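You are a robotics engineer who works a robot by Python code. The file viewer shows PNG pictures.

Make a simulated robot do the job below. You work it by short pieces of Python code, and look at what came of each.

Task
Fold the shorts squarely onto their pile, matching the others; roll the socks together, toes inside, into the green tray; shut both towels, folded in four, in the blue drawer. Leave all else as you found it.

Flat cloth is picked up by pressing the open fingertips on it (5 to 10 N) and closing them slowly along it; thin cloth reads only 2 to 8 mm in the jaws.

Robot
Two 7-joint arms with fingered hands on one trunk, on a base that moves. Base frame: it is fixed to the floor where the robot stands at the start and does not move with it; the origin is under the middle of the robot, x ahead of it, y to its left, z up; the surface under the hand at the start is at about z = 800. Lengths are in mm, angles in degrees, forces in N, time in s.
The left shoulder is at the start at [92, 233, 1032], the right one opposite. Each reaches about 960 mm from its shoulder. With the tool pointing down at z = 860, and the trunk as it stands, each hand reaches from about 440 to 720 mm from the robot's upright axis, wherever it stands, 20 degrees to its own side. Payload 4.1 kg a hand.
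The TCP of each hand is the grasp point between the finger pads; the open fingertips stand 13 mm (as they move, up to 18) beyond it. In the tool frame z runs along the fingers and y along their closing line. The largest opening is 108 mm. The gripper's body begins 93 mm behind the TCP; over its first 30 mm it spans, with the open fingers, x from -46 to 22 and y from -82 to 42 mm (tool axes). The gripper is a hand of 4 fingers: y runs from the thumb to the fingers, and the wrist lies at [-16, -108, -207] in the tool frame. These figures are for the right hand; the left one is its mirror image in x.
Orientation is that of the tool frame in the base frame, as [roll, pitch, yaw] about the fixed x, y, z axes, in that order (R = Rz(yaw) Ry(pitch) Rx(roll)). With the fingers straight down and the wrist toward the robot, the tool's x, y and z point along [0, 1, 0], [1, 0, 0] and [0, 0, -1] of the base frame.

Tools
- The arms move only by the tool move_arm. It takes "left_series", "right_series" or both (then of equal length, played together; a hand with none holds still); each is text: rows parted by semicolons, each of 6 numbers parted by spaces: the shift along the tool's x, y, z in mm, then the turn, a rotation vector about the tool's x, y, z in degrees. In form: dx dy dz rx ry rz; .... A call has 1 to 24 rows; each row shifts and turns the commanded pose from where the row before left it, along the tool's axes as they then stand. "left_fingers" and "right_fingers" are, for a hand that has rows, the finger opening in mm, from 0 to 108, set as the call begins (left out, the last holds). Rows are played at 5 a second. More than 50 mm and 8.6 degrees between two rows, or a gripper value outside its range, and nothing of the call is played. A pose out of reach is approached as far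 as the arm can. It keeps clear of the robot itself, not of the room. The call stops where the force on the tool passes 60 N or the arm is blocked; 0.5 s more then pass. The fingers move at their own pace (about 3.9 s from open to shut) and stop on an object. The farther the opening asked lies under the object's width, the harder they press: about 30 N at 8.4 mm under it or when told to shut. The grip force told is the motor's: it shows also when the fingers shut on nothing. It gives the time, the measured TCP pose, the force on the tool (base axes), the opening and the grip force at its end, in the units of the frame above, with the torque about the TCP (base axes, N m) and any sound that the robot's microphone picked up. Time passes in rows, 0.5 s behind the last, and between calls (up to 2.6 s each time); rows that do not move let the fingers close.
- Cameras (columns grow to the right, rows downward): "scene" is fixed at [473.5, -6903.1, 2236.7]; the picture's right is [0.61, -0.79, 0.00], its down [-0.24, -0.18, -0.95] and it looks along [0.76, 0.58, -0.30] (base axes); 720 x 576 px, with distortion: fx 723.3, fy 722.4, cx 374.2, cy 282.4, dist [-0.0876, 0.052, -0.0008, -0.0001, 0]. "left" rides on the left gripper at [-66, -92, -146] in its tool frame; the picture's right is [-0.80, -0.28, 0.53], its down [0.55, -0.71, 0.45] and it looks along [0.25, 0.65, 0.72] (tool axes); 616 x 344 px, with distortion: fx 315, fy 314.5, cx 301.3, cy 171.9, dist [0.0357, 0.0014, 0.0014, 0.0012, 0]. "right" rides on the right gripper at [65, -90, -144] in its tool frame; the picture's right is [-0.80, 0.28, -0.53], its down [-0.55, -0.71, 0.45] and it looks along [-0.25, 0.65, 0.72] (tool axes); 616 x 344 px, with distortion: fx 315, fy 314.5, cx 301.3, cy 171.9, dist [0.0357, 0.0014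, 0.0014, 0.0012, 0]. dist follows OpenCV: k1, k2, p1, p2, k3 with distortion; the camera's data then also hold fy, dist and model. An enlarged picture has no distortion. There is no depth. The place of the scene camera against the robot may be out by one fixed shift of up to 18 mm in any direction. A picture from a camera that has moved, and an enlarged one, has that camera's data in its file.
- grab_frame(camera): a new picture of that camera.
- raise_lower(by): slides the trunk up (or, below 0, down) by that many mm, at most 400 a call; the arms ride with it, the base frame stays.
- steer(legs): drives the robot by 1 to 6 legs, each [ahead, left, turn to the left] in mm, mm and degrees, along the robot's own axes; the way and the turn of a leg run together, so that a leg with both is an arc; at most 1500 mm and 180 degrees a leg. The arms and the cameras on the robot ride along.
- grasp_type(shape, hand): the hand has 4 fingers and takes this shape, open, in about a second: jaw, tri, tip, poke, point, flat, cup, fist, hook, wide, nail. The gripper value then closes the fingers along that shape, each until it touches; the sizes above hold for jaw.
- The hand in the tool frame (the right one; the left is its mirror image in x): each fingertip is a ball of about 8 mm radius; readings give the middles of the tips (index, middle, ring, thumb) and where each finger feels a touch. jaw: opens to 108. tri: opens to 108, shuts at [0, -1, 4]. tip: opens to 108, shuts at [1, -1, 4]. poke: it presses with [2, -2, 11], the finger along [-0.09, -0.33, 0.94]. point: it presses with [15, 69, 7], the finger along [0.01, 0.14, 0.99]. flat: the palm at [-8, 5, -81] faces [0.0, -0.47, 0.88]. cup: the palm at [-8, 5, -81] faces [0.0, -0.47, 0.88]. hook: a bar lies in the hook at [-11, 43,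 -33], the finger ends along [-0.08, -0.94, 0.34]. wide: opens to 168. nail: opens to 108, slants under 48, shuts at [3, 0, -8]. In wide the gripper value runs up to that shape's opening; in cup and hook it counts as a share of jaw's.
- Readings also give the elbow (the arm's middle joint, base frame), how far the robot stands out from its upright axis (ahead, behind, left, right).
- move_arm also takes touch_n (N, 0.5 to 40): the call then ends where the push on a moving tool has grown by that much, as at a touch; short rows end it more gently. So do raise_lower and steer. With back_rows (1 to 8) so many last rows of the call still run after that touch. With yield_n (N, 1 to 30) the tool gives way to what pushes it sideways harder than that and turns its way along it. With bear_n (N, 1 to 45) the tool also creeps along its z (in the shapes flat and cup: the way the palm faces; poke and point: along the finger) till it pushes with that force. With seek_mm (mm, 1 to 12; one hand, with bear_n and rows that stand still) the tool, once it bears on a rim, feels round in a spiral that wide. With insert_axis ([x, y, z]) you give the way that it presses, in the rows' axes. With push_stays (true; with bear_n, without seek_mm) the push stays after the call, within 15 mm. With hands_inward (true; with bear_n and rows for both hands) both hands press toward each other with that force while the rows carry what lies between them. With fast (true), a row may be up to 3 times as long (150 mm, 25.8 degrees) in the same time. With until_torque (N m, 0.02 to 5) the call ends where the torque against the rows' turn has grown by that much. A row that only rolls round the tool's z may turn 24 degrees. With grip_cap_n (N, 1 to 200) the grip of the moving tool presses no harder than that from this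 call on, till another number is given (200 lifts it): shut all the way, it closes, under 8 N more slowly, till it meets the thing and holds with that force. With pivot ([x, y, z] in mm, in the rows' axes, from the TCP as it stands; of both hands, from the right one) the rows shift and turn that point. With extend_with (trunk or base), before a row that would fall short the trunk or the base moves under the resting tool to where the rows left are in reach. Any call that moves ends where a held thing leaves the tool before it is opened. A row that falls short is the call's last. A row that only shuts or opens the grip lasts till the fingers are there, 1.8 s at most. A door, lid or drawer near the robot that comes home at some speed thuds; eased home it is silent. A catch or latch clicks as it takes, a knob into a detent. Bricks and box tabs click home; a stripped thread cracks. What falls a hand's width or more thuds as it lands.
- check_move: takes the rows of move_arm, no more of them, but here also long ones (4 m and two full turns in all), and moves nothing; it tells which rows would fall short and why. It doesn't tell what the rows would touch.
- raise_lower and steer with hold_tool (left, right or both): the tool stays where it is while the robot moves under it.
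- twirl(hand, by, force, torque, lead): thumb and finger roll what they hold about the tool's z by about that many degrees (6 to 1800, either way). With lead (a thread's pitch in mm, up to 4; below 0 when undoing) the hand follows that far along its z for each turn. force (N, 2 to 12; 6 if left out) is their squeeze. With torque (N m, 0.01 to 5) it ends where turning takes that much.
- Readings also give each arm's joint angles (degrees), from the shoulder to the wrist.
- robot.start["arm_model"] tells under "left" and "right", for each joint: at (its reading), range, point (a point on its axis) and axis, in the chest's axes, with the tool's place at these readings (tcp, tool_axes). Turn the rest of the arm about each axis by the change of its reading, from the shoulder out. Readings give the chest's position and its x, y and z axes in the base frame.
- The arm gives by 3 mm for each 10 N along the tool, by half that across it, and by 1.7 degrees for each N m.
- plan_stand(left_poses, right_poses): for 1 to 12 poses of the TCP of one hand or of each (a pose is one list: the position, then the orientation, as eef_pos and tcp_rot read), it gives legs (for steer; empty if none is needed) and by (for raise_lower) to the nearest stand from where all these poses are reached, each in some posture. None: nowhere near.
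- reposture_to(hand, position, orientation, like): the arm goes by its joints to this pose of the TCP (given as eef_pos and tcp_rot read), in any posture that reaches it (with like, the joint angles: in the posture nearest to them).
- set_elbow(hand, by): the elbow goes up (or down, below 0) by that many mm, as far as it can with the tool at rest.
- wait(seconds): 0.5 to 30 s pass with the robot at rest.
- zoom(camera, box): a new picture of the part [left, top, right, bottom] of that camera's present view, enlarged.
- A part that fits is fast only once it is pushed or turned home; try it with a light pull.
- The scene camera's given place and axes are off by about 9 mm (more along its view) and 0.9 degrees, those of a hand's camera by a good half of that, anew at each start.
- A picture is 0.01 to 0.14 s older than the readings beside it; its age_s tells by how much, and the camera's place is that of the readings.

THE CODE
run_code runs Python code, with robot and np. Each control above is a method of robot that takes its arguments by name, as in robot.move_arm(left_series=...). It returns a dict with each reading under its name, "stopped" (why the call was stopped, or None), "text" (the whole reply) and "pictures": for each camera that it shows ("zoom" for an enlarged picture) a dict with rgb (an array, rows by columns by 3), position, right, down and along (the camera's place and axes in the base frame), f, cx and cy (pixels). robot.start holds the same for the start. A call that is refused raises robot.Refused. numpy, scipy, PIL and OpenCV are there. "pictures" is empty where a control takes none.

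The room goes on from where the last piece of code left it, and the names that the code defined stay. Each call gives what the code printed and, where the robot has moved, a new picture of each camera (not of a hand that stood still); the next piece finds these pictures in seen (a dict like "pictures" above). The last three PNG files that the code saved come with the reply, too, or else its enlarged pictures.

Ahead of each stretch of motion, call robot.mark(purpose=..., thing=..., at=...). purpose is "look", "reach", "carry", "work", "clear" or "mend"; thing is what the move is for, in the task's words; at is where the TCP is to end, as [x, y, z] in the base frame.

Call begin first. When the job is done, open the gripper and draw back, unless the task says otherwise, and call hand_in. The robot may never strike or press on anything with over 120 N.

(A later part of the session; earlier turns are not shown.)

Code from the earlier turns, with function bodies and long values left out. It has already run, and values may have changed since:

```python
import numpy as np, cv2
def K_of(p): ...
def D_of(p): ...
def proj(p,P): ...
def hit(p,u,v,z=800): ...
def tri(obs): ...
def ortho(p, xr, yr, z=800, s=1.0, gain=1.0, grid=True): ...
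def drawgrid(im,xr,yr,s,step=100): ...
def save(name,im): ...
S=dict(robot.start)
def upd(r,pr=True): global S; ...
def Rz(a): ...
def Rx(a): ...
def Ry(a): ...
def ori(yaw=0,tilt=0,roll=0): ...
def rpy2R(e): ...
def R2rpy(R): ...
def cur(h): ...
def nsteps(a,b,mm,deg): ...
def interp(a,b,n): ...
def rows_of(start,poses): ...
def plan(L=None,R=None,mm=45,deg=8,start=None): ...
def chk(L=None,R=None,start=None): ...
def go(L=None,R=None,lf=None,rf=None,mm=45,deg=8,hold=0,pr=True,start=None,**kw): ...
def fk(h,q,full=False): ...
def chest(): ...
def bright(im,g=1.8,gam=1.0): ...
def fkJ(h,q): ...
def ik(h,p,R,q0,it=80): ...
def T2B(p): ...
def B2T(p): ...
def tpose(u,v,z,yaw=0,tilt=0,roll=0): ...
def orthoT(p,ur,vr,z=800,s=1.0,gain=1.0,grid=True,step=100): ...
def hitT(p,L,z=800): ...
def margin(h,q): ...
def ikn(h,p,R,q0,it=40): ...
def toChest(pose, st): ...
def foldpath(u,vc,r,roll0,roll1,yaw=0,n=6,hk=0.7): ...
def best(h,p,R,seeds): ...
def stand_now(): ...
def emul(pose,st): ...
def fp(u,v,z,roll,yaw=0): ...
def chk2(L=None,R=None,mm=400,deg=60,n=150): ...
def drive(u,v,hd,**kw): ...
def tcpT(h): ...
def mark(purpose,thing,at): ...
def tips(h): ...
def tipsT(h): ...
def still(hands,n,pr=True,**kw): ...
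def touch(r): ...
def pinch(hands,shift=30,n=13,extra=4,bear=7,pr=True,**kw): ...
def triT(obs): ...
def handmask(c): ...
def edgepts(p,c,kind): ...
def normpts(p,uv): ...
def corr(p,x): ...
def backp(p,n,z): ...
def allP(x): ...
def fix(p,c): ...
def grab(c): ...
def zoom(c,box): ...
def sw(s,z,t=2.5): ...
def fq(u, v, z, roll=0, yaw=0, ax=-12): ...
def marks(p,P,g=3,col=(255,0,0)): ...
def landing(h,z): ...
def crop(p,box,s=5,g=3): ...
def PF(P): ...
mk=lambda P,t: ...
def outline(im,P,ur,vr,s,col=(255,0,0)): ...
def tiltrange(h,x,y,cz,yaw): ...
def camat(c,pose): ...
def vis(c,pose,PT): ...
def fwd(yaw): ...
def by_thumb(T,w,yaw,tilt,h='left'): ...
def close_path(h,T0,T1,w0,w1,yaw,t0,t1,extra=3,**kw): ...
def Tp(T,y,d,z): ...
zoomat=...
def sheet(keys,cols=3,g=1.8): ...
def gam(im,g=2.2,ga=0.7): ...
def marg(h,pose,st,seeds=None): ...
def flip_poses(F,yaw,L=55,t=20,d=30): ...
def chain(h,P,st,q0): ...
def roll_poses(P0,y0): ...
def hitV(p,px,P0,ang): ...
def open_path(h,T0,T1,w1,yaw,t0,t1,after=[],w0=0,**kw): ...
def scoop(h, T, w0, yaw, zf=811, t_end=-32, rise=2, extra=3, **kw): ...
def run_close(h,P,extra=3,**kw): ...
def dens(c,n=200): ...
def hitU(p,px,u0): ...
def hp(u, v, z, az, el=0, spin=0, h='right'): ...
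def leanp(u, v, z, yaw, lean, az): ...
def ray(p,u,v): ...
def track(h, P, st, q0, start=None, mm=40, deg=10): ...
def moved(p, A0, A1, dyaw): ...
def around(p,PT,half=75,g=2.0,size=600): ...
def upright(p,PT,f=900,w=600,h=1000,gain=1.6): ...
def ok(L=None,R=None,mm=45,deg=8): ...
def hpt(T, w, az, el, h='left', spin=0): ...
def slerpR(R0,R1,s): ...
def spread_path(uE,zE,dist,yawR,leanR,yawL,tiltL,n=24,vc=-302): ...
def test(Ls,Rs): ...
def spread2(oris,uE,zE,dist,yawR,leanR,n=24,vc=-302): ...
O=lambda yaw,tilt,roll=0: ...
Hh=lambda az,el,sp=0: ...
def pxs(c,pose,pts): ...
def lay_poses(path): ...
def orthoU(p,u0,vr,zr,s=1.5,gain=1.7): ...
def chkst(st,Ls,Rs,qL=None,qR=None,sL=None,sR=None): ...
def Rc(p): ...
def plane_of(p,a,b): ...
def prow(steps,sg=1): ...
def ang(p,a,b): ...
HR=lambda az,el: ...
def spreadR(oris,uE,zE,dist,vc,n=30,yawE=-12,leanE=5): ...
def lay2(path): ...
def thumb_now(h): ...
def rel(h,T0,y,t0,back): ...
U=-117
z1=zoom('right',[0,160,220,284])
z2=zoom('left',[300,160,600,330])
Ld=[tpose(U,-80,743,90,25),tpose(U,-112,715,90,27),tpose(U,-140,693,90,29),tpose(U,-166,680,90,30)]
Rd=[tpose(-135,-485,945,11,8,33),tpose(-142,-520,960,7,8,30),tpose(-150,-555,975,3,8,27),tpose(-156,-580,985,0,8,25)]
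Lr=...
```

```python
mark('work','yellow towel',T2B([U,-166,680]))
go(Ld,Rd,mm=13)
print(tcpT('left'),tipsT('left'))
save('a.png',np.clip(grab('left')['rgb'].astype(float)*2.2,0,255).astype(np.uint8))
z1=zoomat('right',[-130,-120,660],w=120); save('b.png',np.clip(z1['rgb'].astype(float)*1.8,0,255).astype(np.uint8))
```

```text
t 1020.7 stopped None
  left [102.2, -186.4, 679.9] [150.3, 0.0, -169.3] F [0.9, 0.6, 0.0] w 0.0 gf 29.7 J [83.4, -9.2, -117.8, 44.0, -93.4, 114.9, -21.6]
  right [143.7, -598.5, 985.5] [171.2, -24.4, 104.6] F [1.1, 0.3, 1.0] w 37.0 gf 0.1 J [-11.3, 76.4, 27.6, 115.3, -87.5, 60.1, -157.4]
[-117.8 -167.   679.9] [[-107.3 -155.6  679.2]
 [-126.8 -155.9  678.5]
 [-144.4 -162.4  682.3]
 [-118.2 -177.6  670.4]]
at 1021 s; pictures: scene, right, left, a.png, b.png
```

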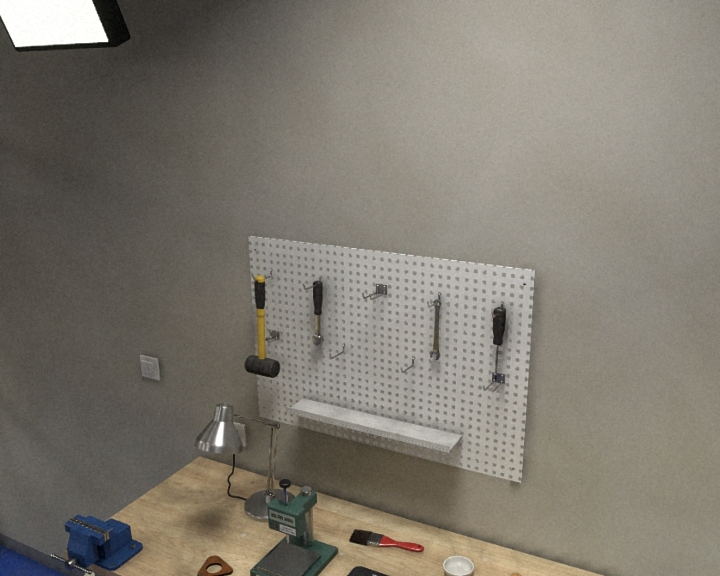

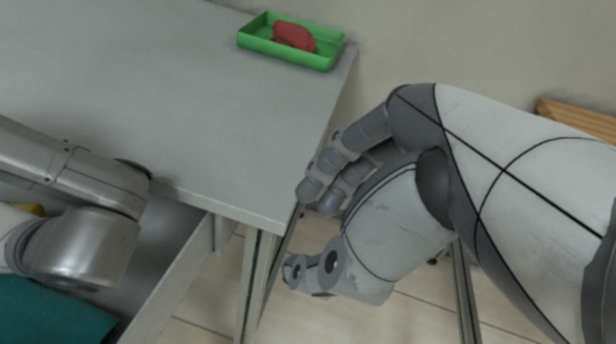

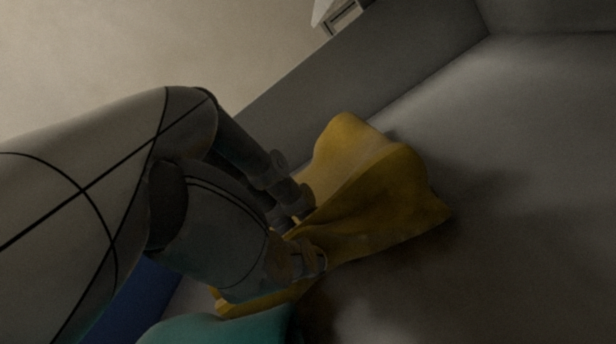

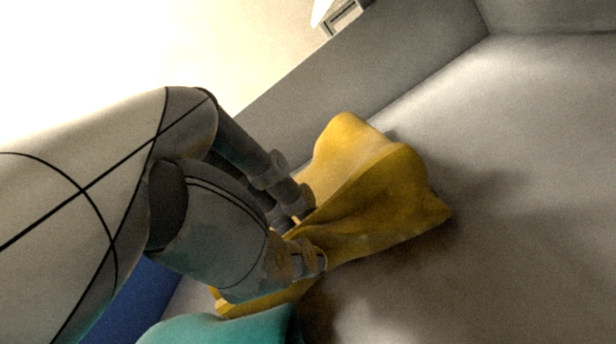

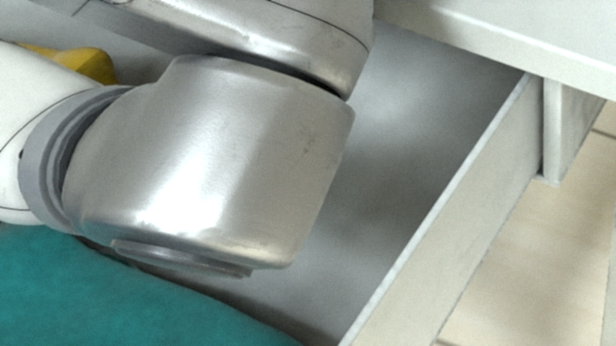

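```python
z2=zoom('left',[120,204,370,344]); save('a.png',np.clip(z2['rgb'].astype(float)*2.8,0,255).astype(np.uint8))
z3=zoom('left',[260,90,560,280]); save('b.png',np.clip(z3['rgb'].astype(float)*2.4,0,255).astype(np.uint8))
pl=grab('left')
print(hitT(pl,[(345,114),(315,150),(452,212)],z=660), hitT(pl,[(290,305),(200,313)],z=665))
```

```text
[[ -66.3   82.   660. ]
 [-115.8   26.7  660. ]
 [ -43.2 -189.8  660. ]] [[-135.1 -196.8  665. ]
 [-217.2 -155.9  665. ]]
at 1021 s; pictures: a.png, b.png
```

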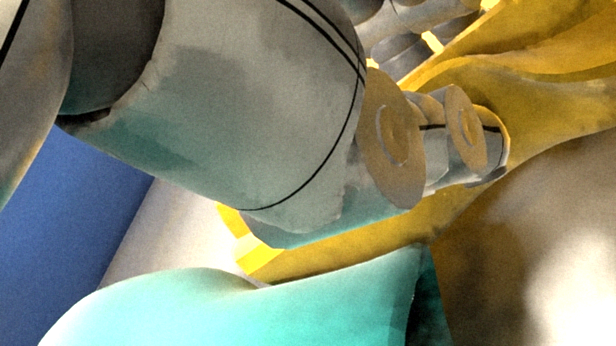

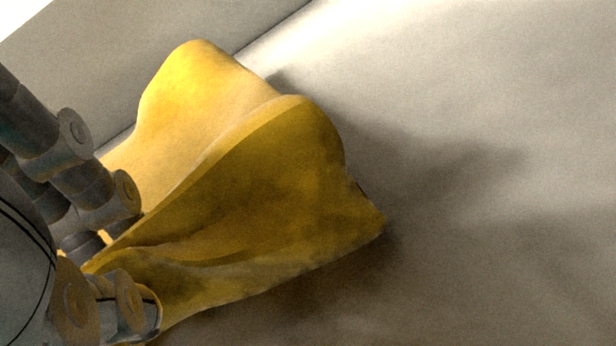

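```python
mark('clear','yellow towel',T2B([U,-215,850]))
r=upd(robot.move_arm(left_series='; '.join(['0 1.6 0 0 0 0']*6),left_fingers=36))
print(tcpT('left'),tipsT('left'))
Lr=[tpose(U,-172,684,90,29),tpose(U,-190,686,90,28),tpose(U,-210,692,90,25),tpose(U,-226,706,90,20),tpose(U,-232,735,90,14)]
print(ok(Lr,None))
go(Lr,None,mm=10)
save('a.png',np.clip(grab('left')['rgb'].astype(float)*2.0,0,255).astype(np.uint8))
```

```text
t 1022.3 stopped None
  left [100.8, -178.2, 684.2] [150.2, 0.0, -169.2] F [1.4, -2.2, -0.6] w 37.8 gf 0.1 J [84.0, -7.6, -117.6, 46.7, -93.1, 114.8, -20.4]
  right [143.6, -598.6, 985.6] [171.2, -24.4, 104.6] F [1.1, 0.4, 1.1] w 37.0 gf 0.1 J [-11.3, 76.4, 27.6, 115.3, -87.5, 60.1, -157.4]
[-117.6 -158.7  684.2] [[-109.3 -134.   693.2]
 [-127.6 -135.3  694.4]
 [-144.5 -135.6  697.7]
 [-119.8 -180.5  668. ]]
True
t 1025.5 stopped None
  left [114.7, -249.7, 735.9] [165.8, -0.1, -169.3] F [0.6, -0.6, -2.3] w 37.8 gf 0.1 J [87.6, -2.7, -100.0, 54.4, -96.2, 113.7, -17.3]
  right [143.6, -598.6, 985.6] [171.2, -24.4, 104.6] F [0.5, 0.5, 1.5] w 37.0 gf 0.0 J [-11.4, 76.4, 27.6, 115.3, -87.5, 60.1, -157.4]
at 1025 s; pictures: scene, left, a.png
```

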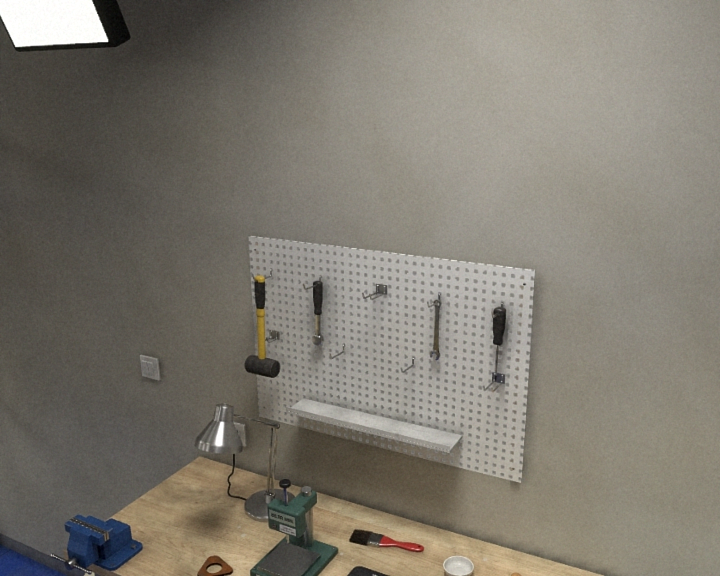

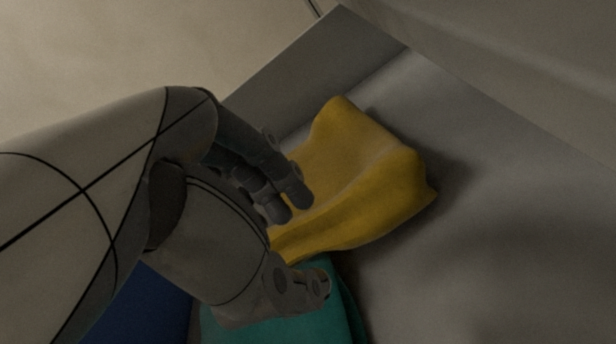

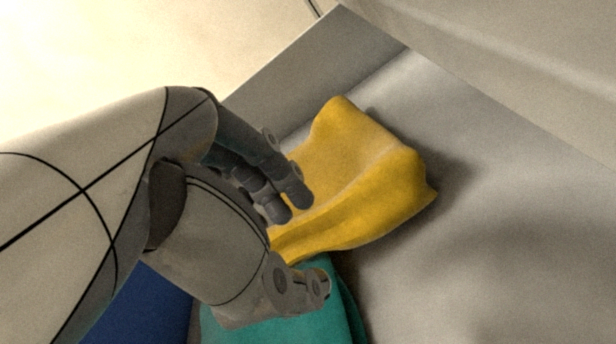

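```python
pts=[[-195,10,655],[-45,10,655],[-45,-205,655],[-195,-205,655],[-280,-160,655],[-280,-370,655],[-137,-370,655]]
for P in [(-200,40,880,10,0),(-250,0,880,20,0),(-280,-20,860,20,5),(-300,-60,850,30,5),(-260,20,900,0,0),(-300,-100,860,45,0),(-300,-30,860,15,10)]:
    print(P,pxs('left',tpose(*P),pts))
print(S['robot x, y, heading'],[ (k,S[k]) for k in S if 'stands' in k or 'axis' in k])
```

```text
(-200, 40, 880, 10, 0) [(437, 286), (392, 172), (583, 89), '-', '-', '-', '-']
(-250, 0, 880, 20, 0) [(394, 249), (378, 147), (568, 86), '-', '-', '-', '-']
(-280, -20, 860, 20, 5) [(378, 238), (368, 143), (547, 79), '-', (602, 302), '-', '-']
(-300, -60, 850, 30, 5) [(357, 215), (367, 124), (553, 77), (587, 200), (538, 299), '-', '-']
(-260, 20, 900, 0, 0) [(396, 246), (350, 164), (481, 77), (575, 149), (605, 238), '-', '-']
(-300, -100, 860, 45, 0) [(347, 188), (379, 97), (574, 87), (552, 223), (476, 298), '-', '-']
(-300, -30, 860, 15, 10) [(371, 243), (359, 157), (516, 89), (588, 181), (582, 282), '-', '-']
[-399.1, -300.1, 11.0] [('stands out', [610.0, 290.0, 320.0, 690.0])]
at 1025 s; pictures: none, as the robot has not moved
```

```python
for end in [(-290,-70,885,35,3),(-260,-40,890,30,0),(-240,-20,900,30,0),(-220,0,900,25,0)]:
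    Lq=[tpose(U-3,-226,800,88,6),tpose(-155,-170,865,70,2),tpose(*end)]
    o_=ok(Lq,None); print(end,o_,pxs('left',tpose(*end),pts))
    if o_: break
if o_:
    mark('clear','yellow towel',Lq[-1][0])
    go(Lq,None,mm=30,deg=7)
    pl=grab('left'); save('a.png',np.clip(pl['rgb'].astype(float)*1.8,0,255).astype(np.uint8))
    save('b.png',orthoT(pl,(-360,40),(-440,90),z=658,s=1.6,gain=2.0))
```

```text
(-290, -70, 885, 35, 3) True [(363, 222), (379, 131), (565, 104), (581, 233), (524, 321), '-', '-']
t 1028.5 stopped None
  left [-85.3, -124.5, 884.6] [177.2, 0.4, 136.1] F [1.1, -1.1, -1.2] w 37.8 gf 0.1 J [113.3, 26.9, -102.6, 142.6, -101.7, 93.5, -7.6]
  right [143.3, -598.7, 985.7] [171.2, -24.4, 104.7] F [0.8, 0.1, 1.4] w 37.0 gf 0.0 J [-11.3, 76.3, 27.4, 115.2, -87.4, 60.0, -157.7]
at 1028 s; pictures: scene, left, a.png, b.png
```

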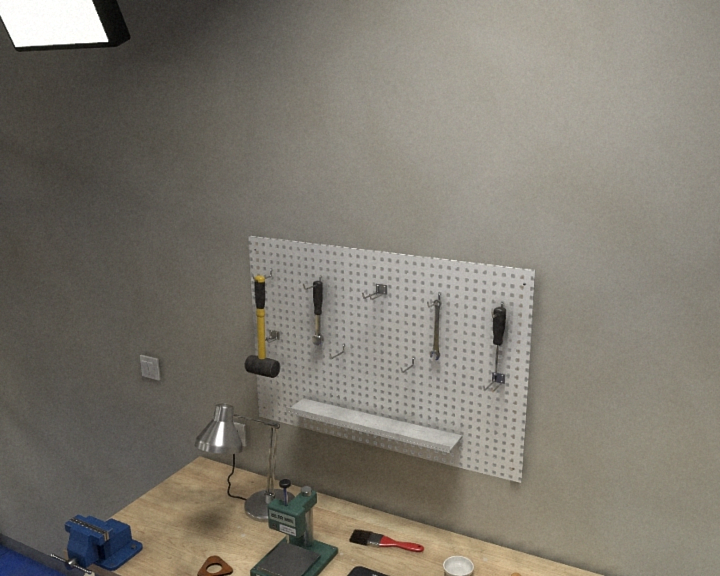

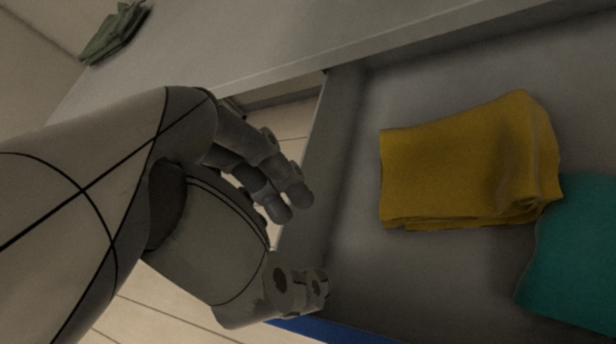

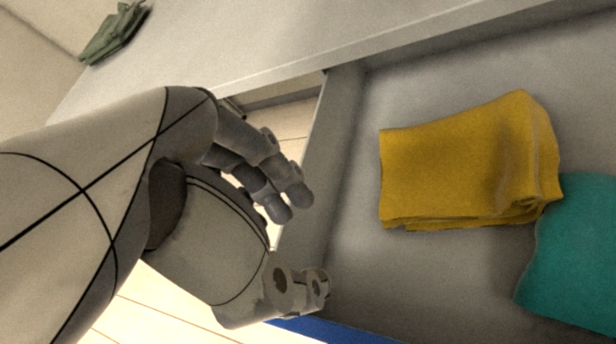

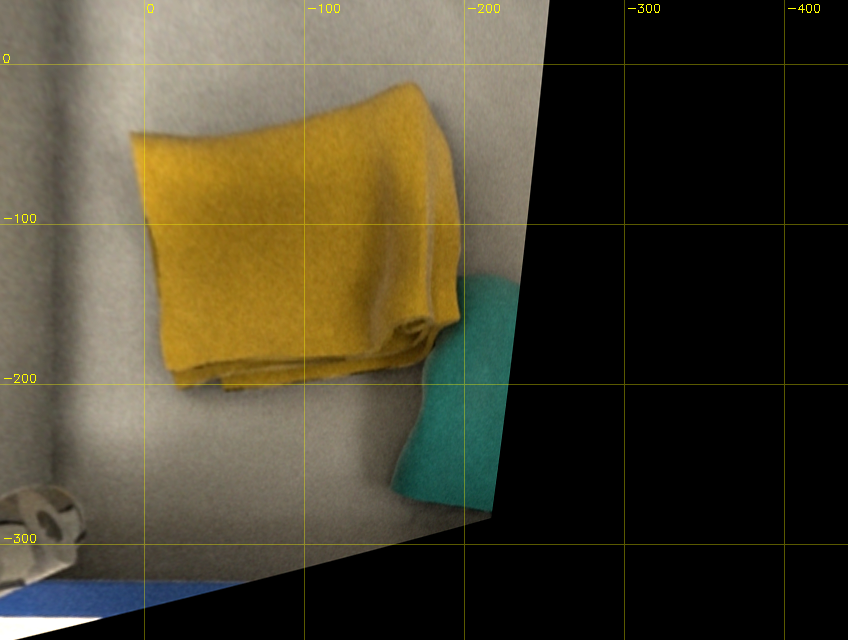

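```python
z2=zoom('left',[360,80,616,250]); save('a.png',np.clip(z2['rgb'].astype(float)*2.2,0,255).astype(np.uint8))
z3=zoom('left',[460,170,580,238]); save('b.png',np.clip(z3['rgb'].astype(float)*2.6,0,255).astype(np.uint8))
z1=zoomat('right',[-140,-200,660],w=110); save('c.png',np.clip(z1['rgb'].astype(float)*1.8,0,255).astype(np.uint8))
```

```text
at 1028 s; pictures: a.png, b.png, c.png
```

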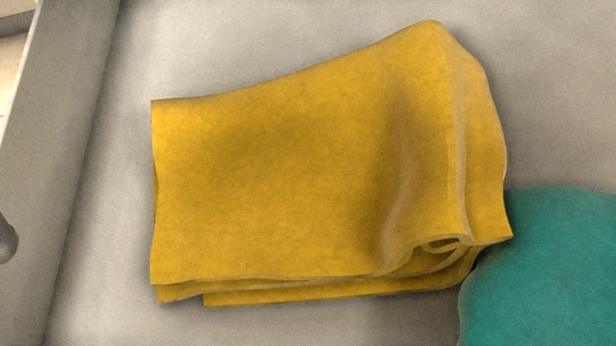

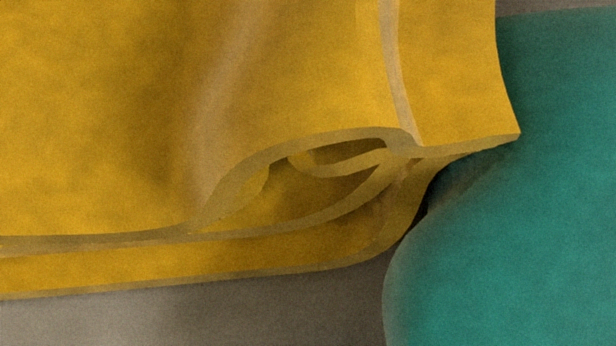

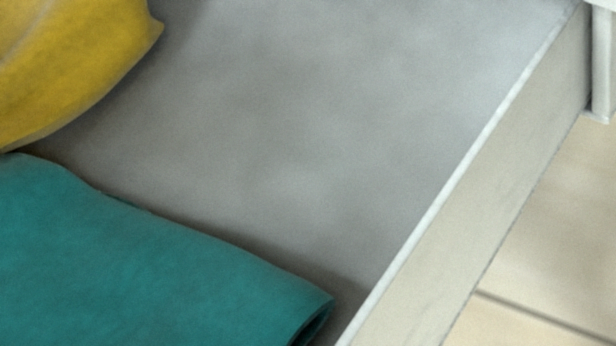

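```python
pr_=grab('right'); pl=grab('left')
z1=zoom('right',[0,170,150,290]); save('a.png',np.clip(z1['rgb'].astype(float)*2.0,0,255).astype(np.uint8))
save('b.png',np.clip(pr_['rgb'].astype(float)*1.5,0,255).astype(np.uint8))
print(B2T(pr_['position']),B2T(pl['position']))
```

```text
[-282.54305821 -580.51914192 1134.96979178] [-333.83558049 -181.71909503 1026.73532558]
at 1028 s; pictures: a.png, b.png
```

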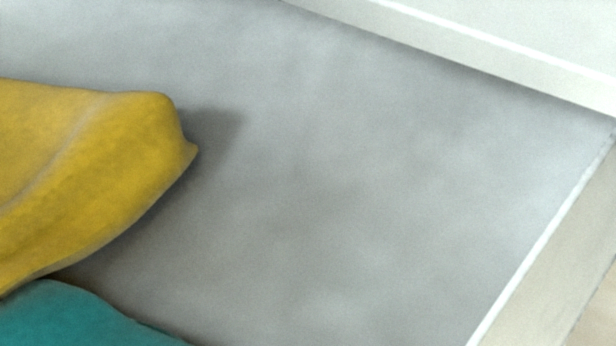

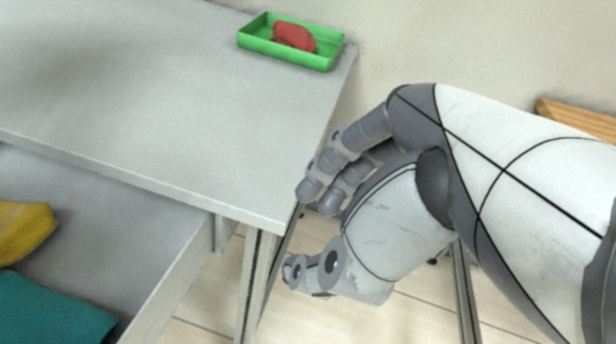

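```python
print('far ridge top'); triT([(z1,160,95),(z2,432,22)])
print('far low tip'); triT([(z1,197,150),(z2,483,68)])
print('crease mid'); triT([(z1,60,160),(z2,400,130)])
print(hitT(z2,[(152,101),(150,283),(158,301),(205,306)],z=652))
print(hitT(z2,[(152,101)],z=675),hitT(z2,[(513,237),(445,238)],z=680))
```

```text
far ridge top
[ -36.3 -169.5  685.6] [array([-0.3,  2.1]), array([-0.8, -1.9])]
far low tip
[ -46.9 -190.7  655.1] [array([-1.6,  7. ]), array([-2.5, -6.5])]
crease mid
[ -88.2 -150.   668. ] [array([-4.8, 14.7]), array([ -4.4, -12.9])]
[[ -39.2   10.4  652. ]
 [-187.8  -10.9  652. ]
 [-199.8  -18.1  652. ]
 [-201.5  -48.3  652. ]]
[[-57.3  -1.4 675. ]] [[-170.  -196.5  680. ]
 [-170.3 -170.7  680. ]]
at 1028 s; pictures: none, as the robot has not moved
```

```python
zl_near=z3; pl_prev=pl; z2_prev=z2
mark('reach','blue drawer',T2B([-467,-62,885]))
drive(-808,-178,0)
pl=grab('left'); pr_=grab('right')
z4=zoomat('left',[-150,-130,670],w=110); save('a.png',np.clip(z4['rgb'].astype(float)*2.2,0,255).astype(np.uint8))
z5=zoomat('left',[-180,-175,680],w=45); save('b.png',np.clip(z5['rgb'].astype(float)*2.6,0,255).astype(np.uint8))
print(tcpT('left'),tcpT('right'))
```

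```text
drive None [-8.1000e+02 -1.7800e+02 -1.0000e-01  1.1108e+03]
[-467.5  -65.3  885. ] [-334.1 -574.3  986. ]
at 1030 s; pictures: scene, right, left, a.png, b.png
```

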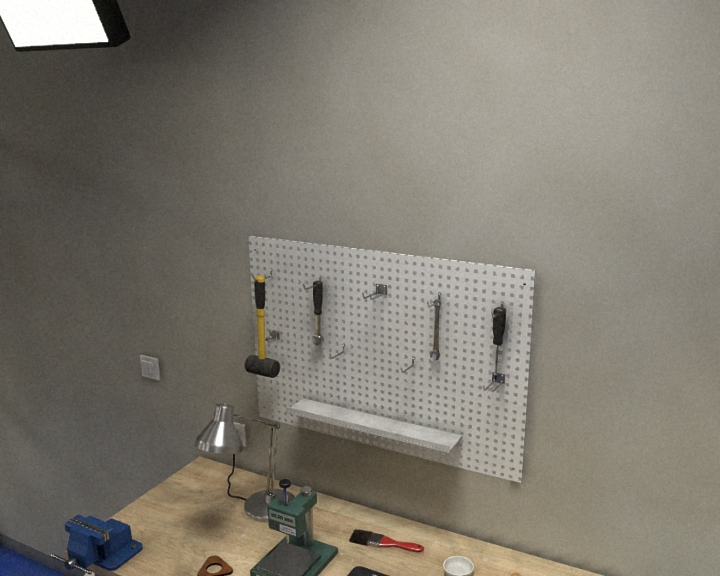

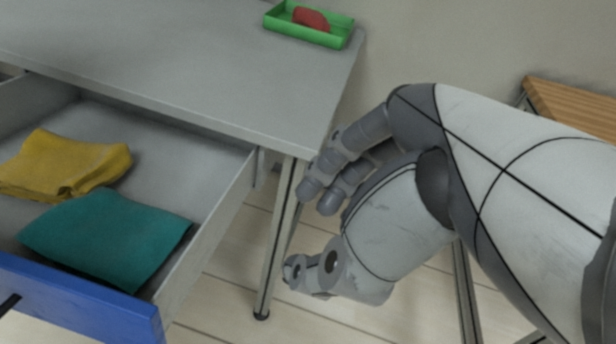

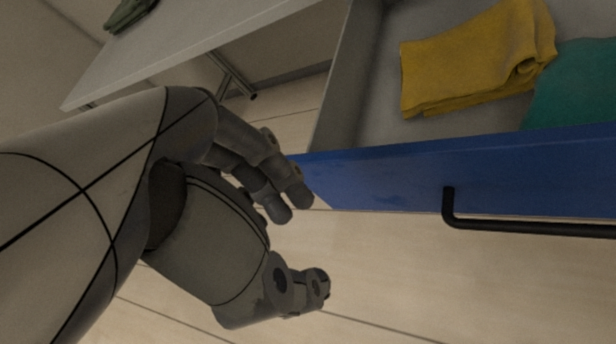

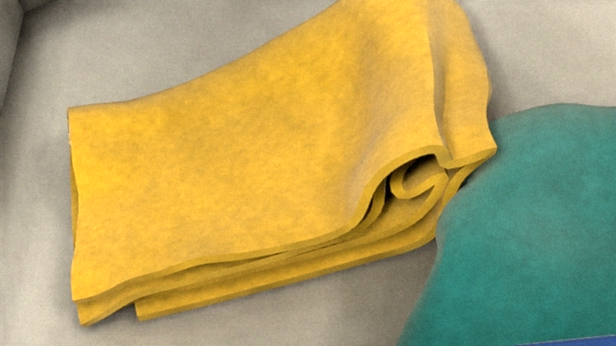

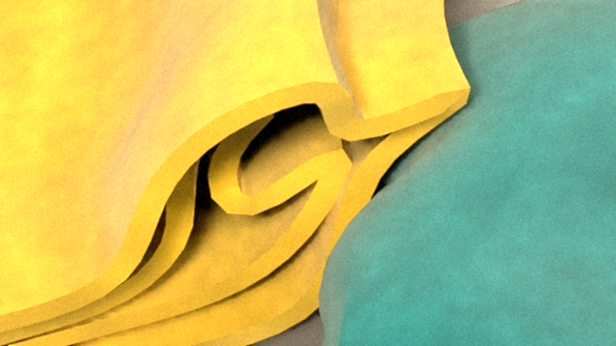

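```python
print('bump top'); triT([(z5,325,92),(zl_near,385,133)])
print('lip'); triT([(z5,468,95),(zl_near,519,135)])
print('top end near'); triT([(z4,72,301),(z2_prev,150,284)])
print('2nd end near'); triT([(z4,81,324),(z2_prev,158,302)])
print('bottom end near'); triT([(z4,139,320),(z2_prev,205,306)])
print('far end'); triT([(z4,68,108),(z2_prev,152,100)])
z1=zoom('right',[0,110,220,310]); save('a.png',np.clip(z1['rgb'].astype(float)*1.8,0,255).astype(np.uint8))
save('b.png',orthoT(pr_,(-360,40),(-440,90),z=658,s=1.6,gain=1.6))
z6=zoom('right',[0,120,140,215]); save('c.png',np.clip(z6['rgb'].astype(float)*1.8,0,255).astype(np.uint8))
```

```text
bump top
[-176.4 -177.1  695.1] [array([-4.1,  0.9]), array([3.9, 0.2])]
lip
[-170.5 -196.5  681.4] [array([-2.2,  0.6]), array([2.1, 0.1])]
top end near
[-190.8  -14.2  657.8] [array([-0.9, -0.1]), array([0.8, 0.2])]
2nd end near
[-198.8  -16.5  646.9] [array([-0.8, -0.1]), array([0.7, 0.2])]
bottom end near
[-198.   -45.5  641.9] [array([-1.4, -0.1]), array([1.2, 0.3])]
far end
[-57.8  -2.3 676.7] [array([-0.3,  0. ]), array([0.3, 0.1])]
at 1030 s; pictures: a.png, b.png, c.png
```

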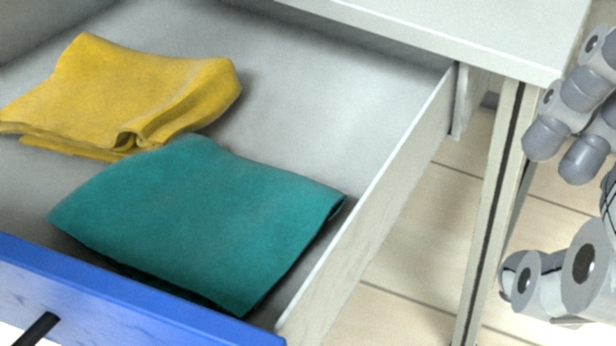

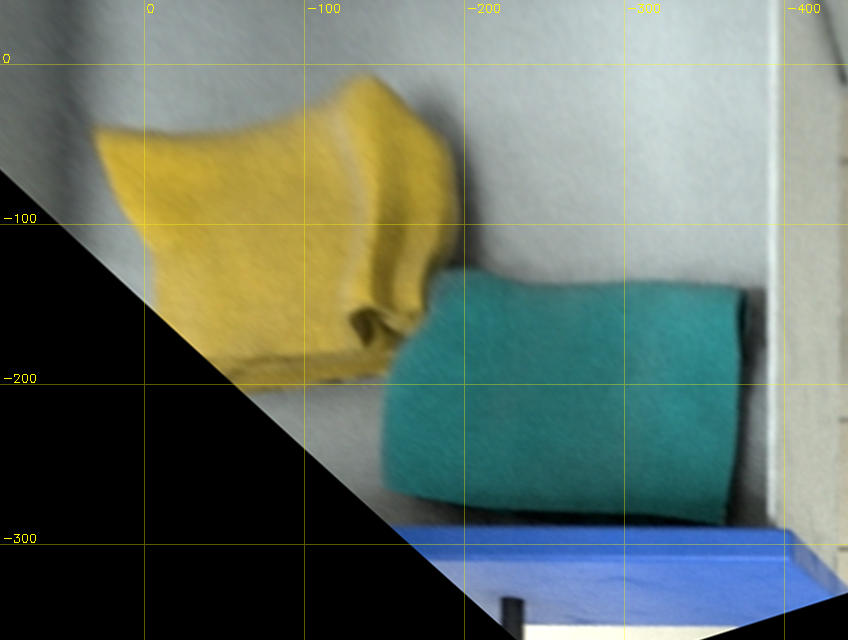

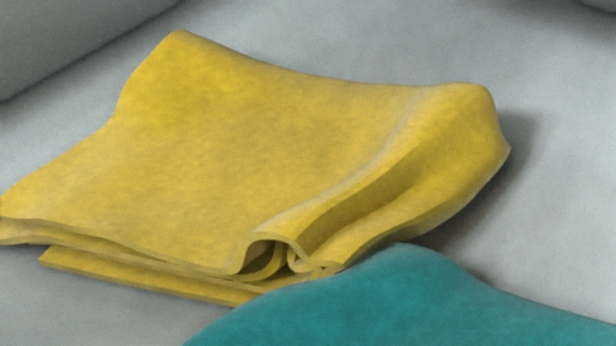

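```python
A0=[tpose(-330,-70,890,22,5),tpose(-170,-78,850,5,8),tpose(-125,-80,760,0,8),tpose(-125,-80,690,0,8)]
A1=[tpose(-125,-80,668,0,8),tpose(-125,-35,668,0,8),tpose(-125,-40,715,0,8),tpose(-122,-128,715,0,8),tpose(-122,-128,670,0,8),tpose(-130,-128,760,0,8),tpose(-200,-140,850,0,15),tpose(-390,-181,850,0,30),tpose(-400,-181,760,0,34),tpose(-378,-181,692,0,34),tpose(-45,-181,692,0,34)]
chk2(A0,None,n=400); chk2(A0+A1,None,n=400)
print(S['left_joint angles'],S['left_elbow'])
```

```text
4 rows: every row is in reach
    15 rows: left hand would fall short: row 13 (row 13: the arm would meet the robot's body; short by 24.0 mm and 1.0 degrees; another posture of the arm reaches the last pose; with extend_with the robot looks for a place from which the rows are in reach)
[113.3, 26.8, -102.6, 142.4, -101.5, 93.5, -7.7] [-183.0, -27.0, 1289.0]
at 1030 s; pictures: scene
```

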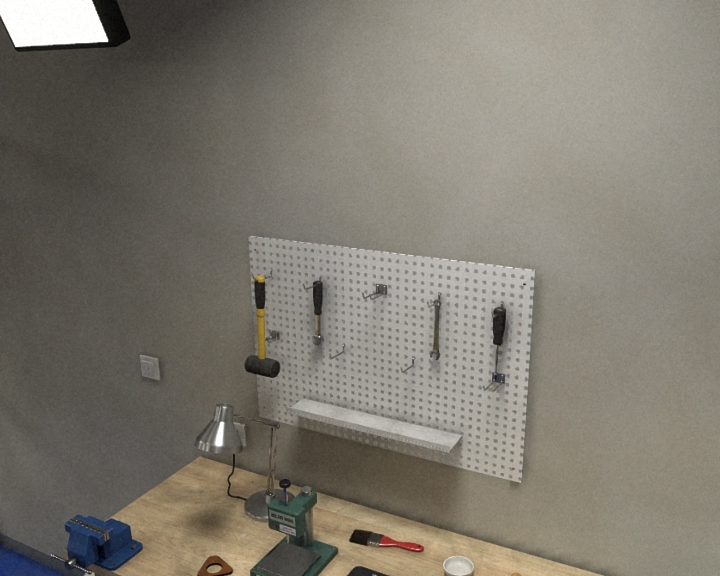

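```python
A0=[tpose(-330,-70,890,22,3),tpose(-175,-78,855,5,1),tpose(-124,-78,770,0,0),tpose(-122,-78,695,0,0)]
A1=[tpose(-122,-78,664,0,0),tpose(-122,-30,664,0,0),tpose(-122,-40,715,0,0),tpose(-120,-128,715,0,0),tpose(-120,-128,670,0,0)]
o_=ok(A0+A1,None); print(o_)
if o_:
    mark('mend','yellow towel',T2B([-122,-78,672]))
    go(A0,None,lf=72,mm=35)
    print(tcpT('left'),tipsT('left'),B2T(S['left_elbow']))
    z6=zoom('right',[0,110,170,225]); save('c.png',np.clip(z6['rgb'].astype(float)*1.8,0,255).astype(np.uint8))
```

```text
True
t 1033.9 stopped None
  left [81.5, -99.3, 694.3] [-179.9, -0.1, 101.0] F [0.0, -1.0, -1.3] w 72.2 gf 0.1 J [90.2, 33.9, -114.6, 80.9, -126.6, 41.2, -85.5]
  right [-31.1, -627.0, 985.8] [171.2, -24.4, 104.7] F [0.2, 0.4, 1.4] w 37.0 gf 0.1 J [-11.6, 76.1, 27.7, 115.3, -87.4, 60.1, -157.7]
[-121.5  -77.5  694.3] [[ -79.2  -85.6  690.4]
 [ -77.2  -67.1  690.5]
 [ -77.9  -49.6  694.5]
 [-165.7  -71.6  691.7]] [-344.74648329  139.34081334 1145.        ]
at 1034 s; pictures: scene, left, c.png
```

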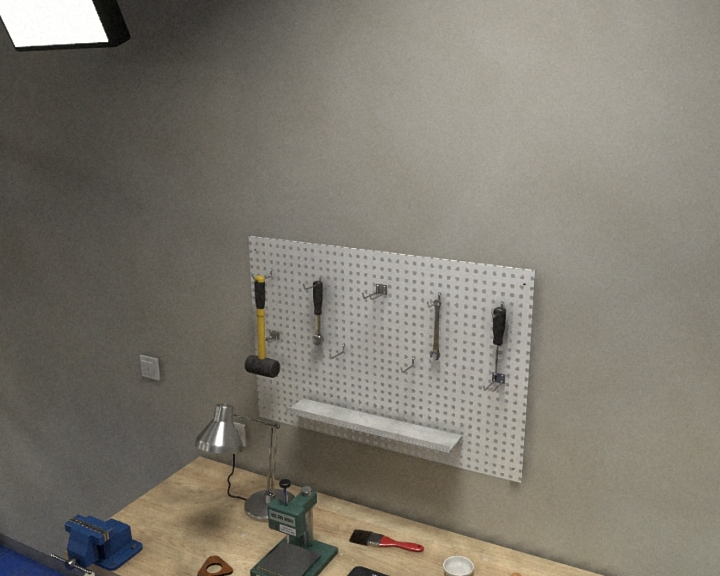

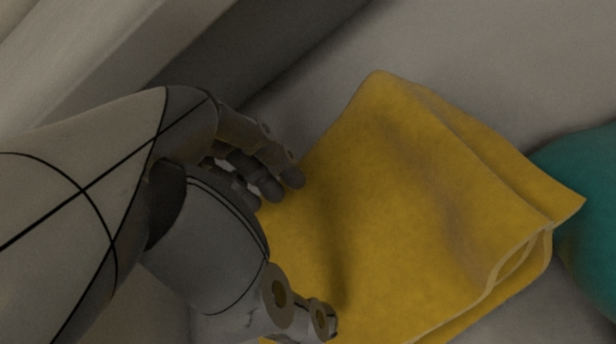

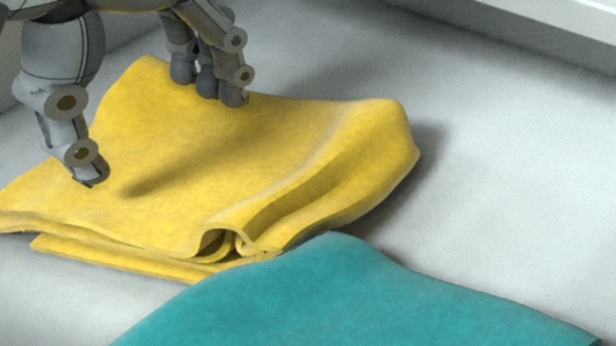

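```python
mark('mend','yellow towel',T2B([-122,-36,668]))
go([tpose(-122,-78,676,0,0)],None,mm=10,pr=False)
r=still(['left'],5,bear_n=5)
print(tcpT('left'))
r=upd(robot.move_arm(left_series='; '.join(['5.25 0 0 0 0 0']*8),bear_n=5))
print(tcpT('left'))
z6=zoom('right',[0,110,170,225]); save('c.png',np.clip(z6['rgb'].astype(float)*1.8,0,255).astype(np.uint8))
```

```text
t 1036.3 stopped None
  left [81.2, -100.3, 668.9] [179.9, 0.2, 100.9] F [0.7, 0.9, 2.5] w 70.0 gf 0.0 J [87.4, 32.4, -114.4, 78.7, -129.5, 40.5, -83.9]
  right [-30.9, -627.0, 985.6] [171.2, -24.4, 104.7] F [0.1, 0.5, 1.4] w 37.0 gf 0.0 J [-11.5, 76.2, 27.6, 115.2, -87.5, 60.1, -157.7]
[-122.   -78.5  668.9]
t 1038.4 stopped None
  left [74.9, -61.4, 668.0] [179.8, 0.3, 100.7] F [1.7, -3.0, 4.8] w 73.9 gf 0.0 J [86.7, 36.7, -115.3, 80.4, -131.2, 37.8, -84.6]
  right [-31.1, -627.2, 985.7] [171.2, -24.4, 104.7] F [0.1, 0.5, 1.4] w 37.0 gf 0.1 J [-11.5, 76.2, 27.5, 115.2, -87.4, 60.1, -157.7]
[-120.8  -39.1  668. ]
at 1039 s; pictures: scene, left, c.png
```

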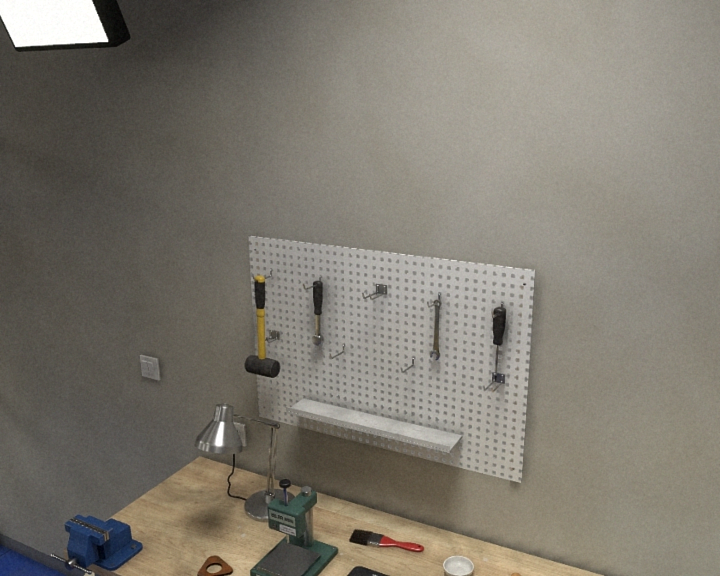

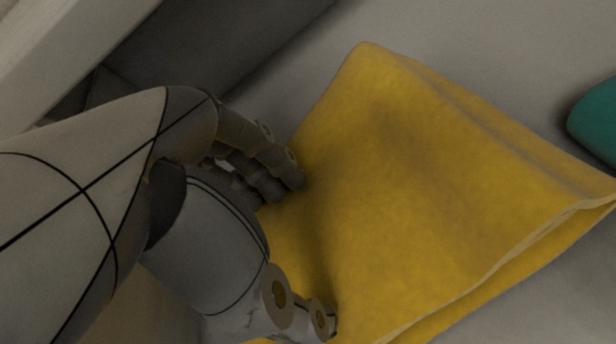

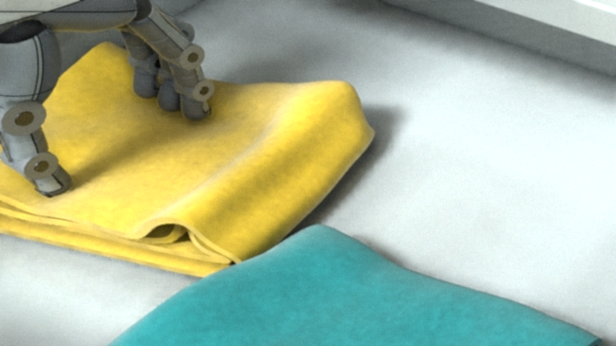

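```python
mark('clear','yellow towel',T2B([-135,-45,740]))
go([tpose(-121,-39,690,0,0),tpose(-135,-45,740,0,0)],None,mm=25)
z6=zoom('right',[0,110,170,225]); save('c.png',np.clip(z6['rgb'].astype(float)*1.6,0,255).astype(np.uint8))
z7=zoomat('right',[-185,-140,665],w=35); save('b.png',np.clip(z7['rgb'].astype(float)*1.6,0,255).astype(np.uint8))
z8=zoomat('left',[-170,-130,665],w=110); save('a.png',np.clip(z8['rgb'].astype(float)*2,0,255).astype(np.uint8))
```

```text
t 1039.8 stopped None
  left [61.2, -68.6, 737.2] [-180.0, -0.2, 101.3] F [-0.1, 0.8, -1.7] w 73.6 gf 0.1 J [93.9, 41.4, -114.7, 89.5, -126.4, 42.6, -85.7]
  right [-30.9, -627.0, 985.7] [171.2, -24.4, 104.7] F [1.0, 1.5, 1.6] w 37.0 gf 0.1 J [-11.5, 76.1, 27.6, 115.2, -87.4, 60.1, -157.8]
at 1040 s; pictures: scene, left, c.png, b.png, a.png
```

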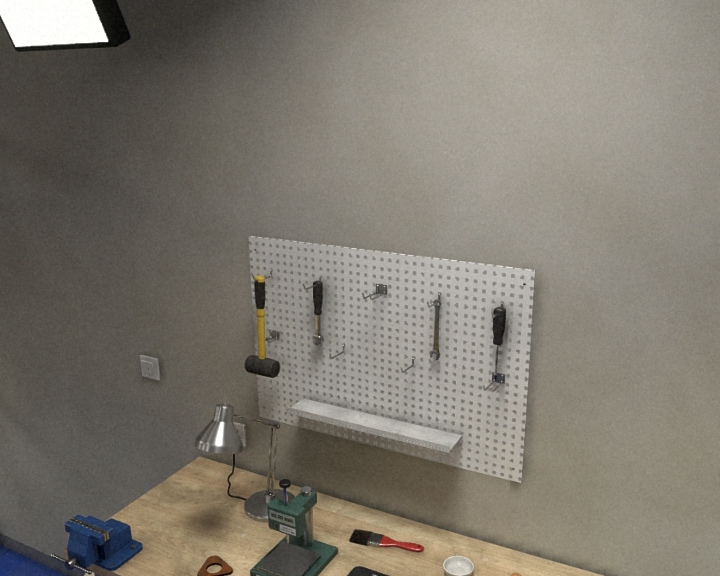

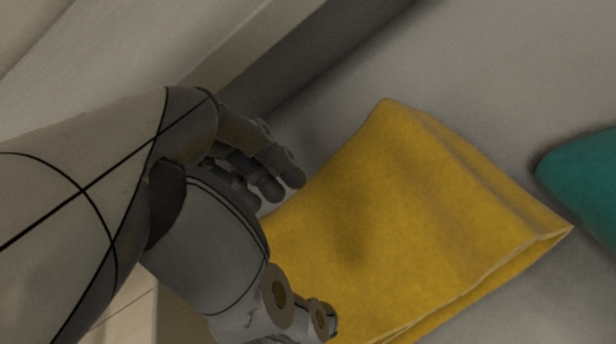

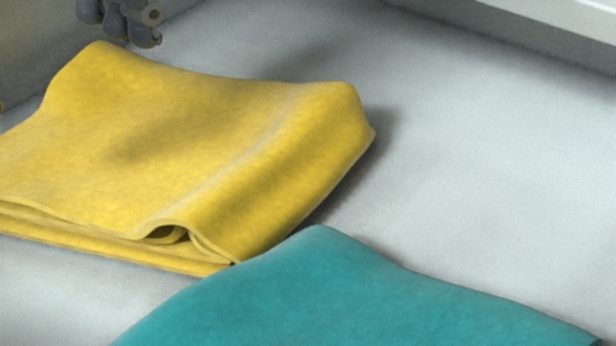

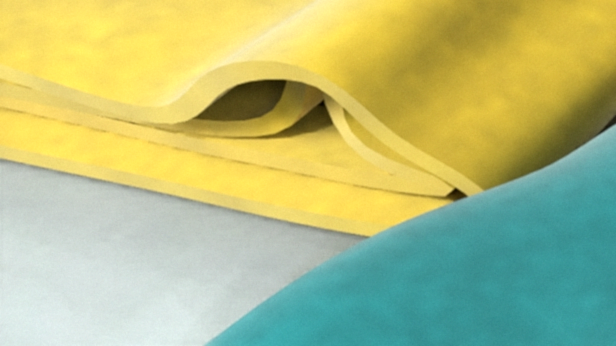

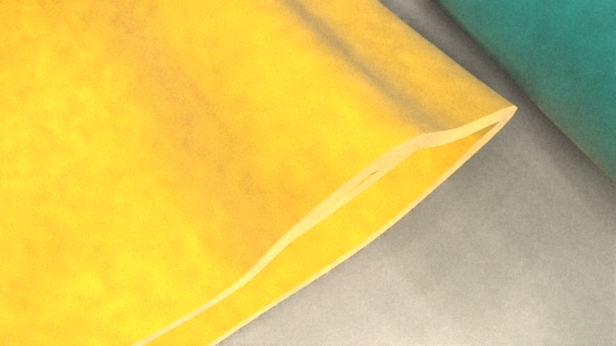

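```python
pl=grab('left')
print('bump'); triT([(z7,275,65),(z8,395,150)])
print('far top'); triT([(z6,345,85),(pl,388,100)])
print('teal corner'); triT([(z6,322,227),(pl,538,172)])
print(hitT(z8,[(515,108)],z=646))
```

```text
bump
[-181.  -140.7  694. ] [array([ 3.5, -2.5]), array([1.6, 3.7])]
far top
[ -38.9 -133.5  688.3] [array([-0.7,  2.1]), array([-1. , -1.5])]
teal corner
[-132.5 -180.3  655.3] [array([-5.5,  5.8]), array([-3.2, -6.7])]
[[-171.5 -172.3  646. ]]
at 1040 s; pictures: none, as the robot has not moved
```

```python
B0=[tpose(-120,-120,735,0,0),tpose(-115,-143,712,0,0),tpose(-115,-143,682,0,0)]
print(ok(B0+[tpose(-115,-143,665,0,0)],None))
mark('mend','yellow towel',T2B([-115,-143,670]))
go(B0,None,lf=90,mm=15)
r=still(['left'],6,bear_n=7)
print(tcpT('left'),tipsT('left'))
z6=zoom('right',[0,110,170,225]); save('c.png',np.clip(z6['rgb'].astype(float)*1.5,0,255).astype(np.uint8))
z7=zoomat('right',[-185,-140,665],w=35); save('b.png',np.clip(z7['rgb'].astype(float)*1.5,0,255).astype(np.uint8))
```

```text
True
t 1042.5 stopped None
  left [99.9, -162.8, 681.7] [-179.9, -0.2, 101.3] F [1.1, -1.3, -1.4] w 91.0 gf 0.0 J [89.3, 25.3, -112.6, 73.4, -123.6, 43.8, -86.4]
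  right [-30.8, -627.1, 985.7] [171.2, -24.4, 104.7] F [0.1, 1.4, 2.3] w 37.0 gf 0.1 J [-11.5, 76.2, 27.7, 115.3, -87.4, 60.1, -157.6]
t 1044.2 stopped None
  left [100.2, -162.4, 668.5] [-180.0, -0.1, 100.9] F [0.9, 0.5, 5.5] w 87.1 gf 0.1 J [87.9, 24.4, -112.8, 71.8, -124.6, 42.8, -86.3]
  right [-31.1, -627.0, 985.7] [171.2, -24.4, 104.7] F [0.1, 1.5, 2.4] w 37.0 gf 0.0 J [-11.4, 76.2, 27.5, 115.2, -87.4, 60.1, -157.6]
[-115.2 -143.   668.5] [[ -63.2 -151.4  665.2]
 [ -62.7 -132.7  664.9]
 [ -62.5 -116.7  668.7]
 [-167.8 -137.6  666.1]]
at 1044 s; pictures: scene, left, c.png, b.png
```

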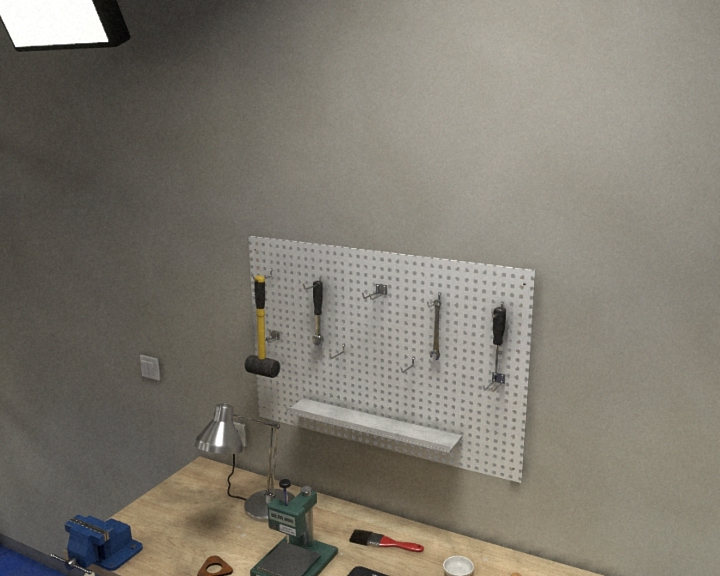

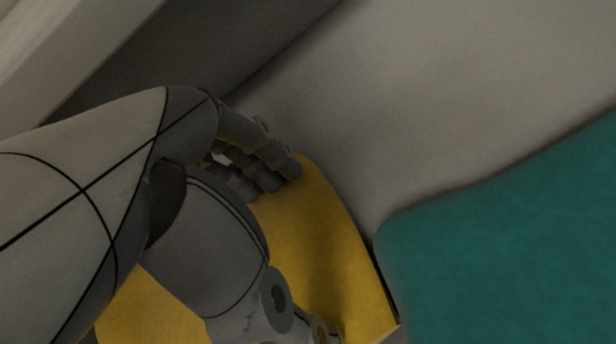

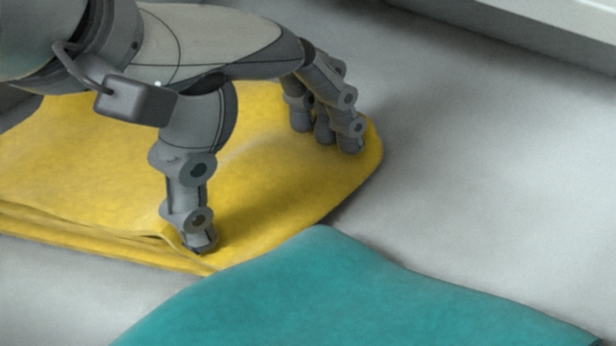

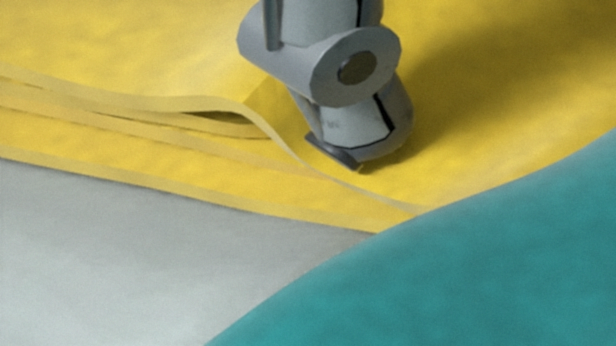

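```python
C0=[tpose(-115,-143,700,0,0),tpose(-135,-135,780,0,3),tpose(-240,-120,850,0,14)]
C1=[tpose(-350,-165,845,0,25),tpose(-386,-181,790,0,29),tpose(-391,-181,715,0,34),tpose(-378,-181,692,0,34),tpose(-200,-181,692,0,34),tpose(-42,-181,692,0,34)]
chk2(C0+C1,None,n=500)
print(ok(C0+C1[:4],None))
print(pxs('left',C0[-1],[[-195,40,655],[-45,40,655],[-45,-175,655],[-195,-175,655]]))
```

```text
9 rows: every row is in reach
True
['-', (273, 256), (395, 180), (456, 272)]
at 1044 s; pictures: scene
```

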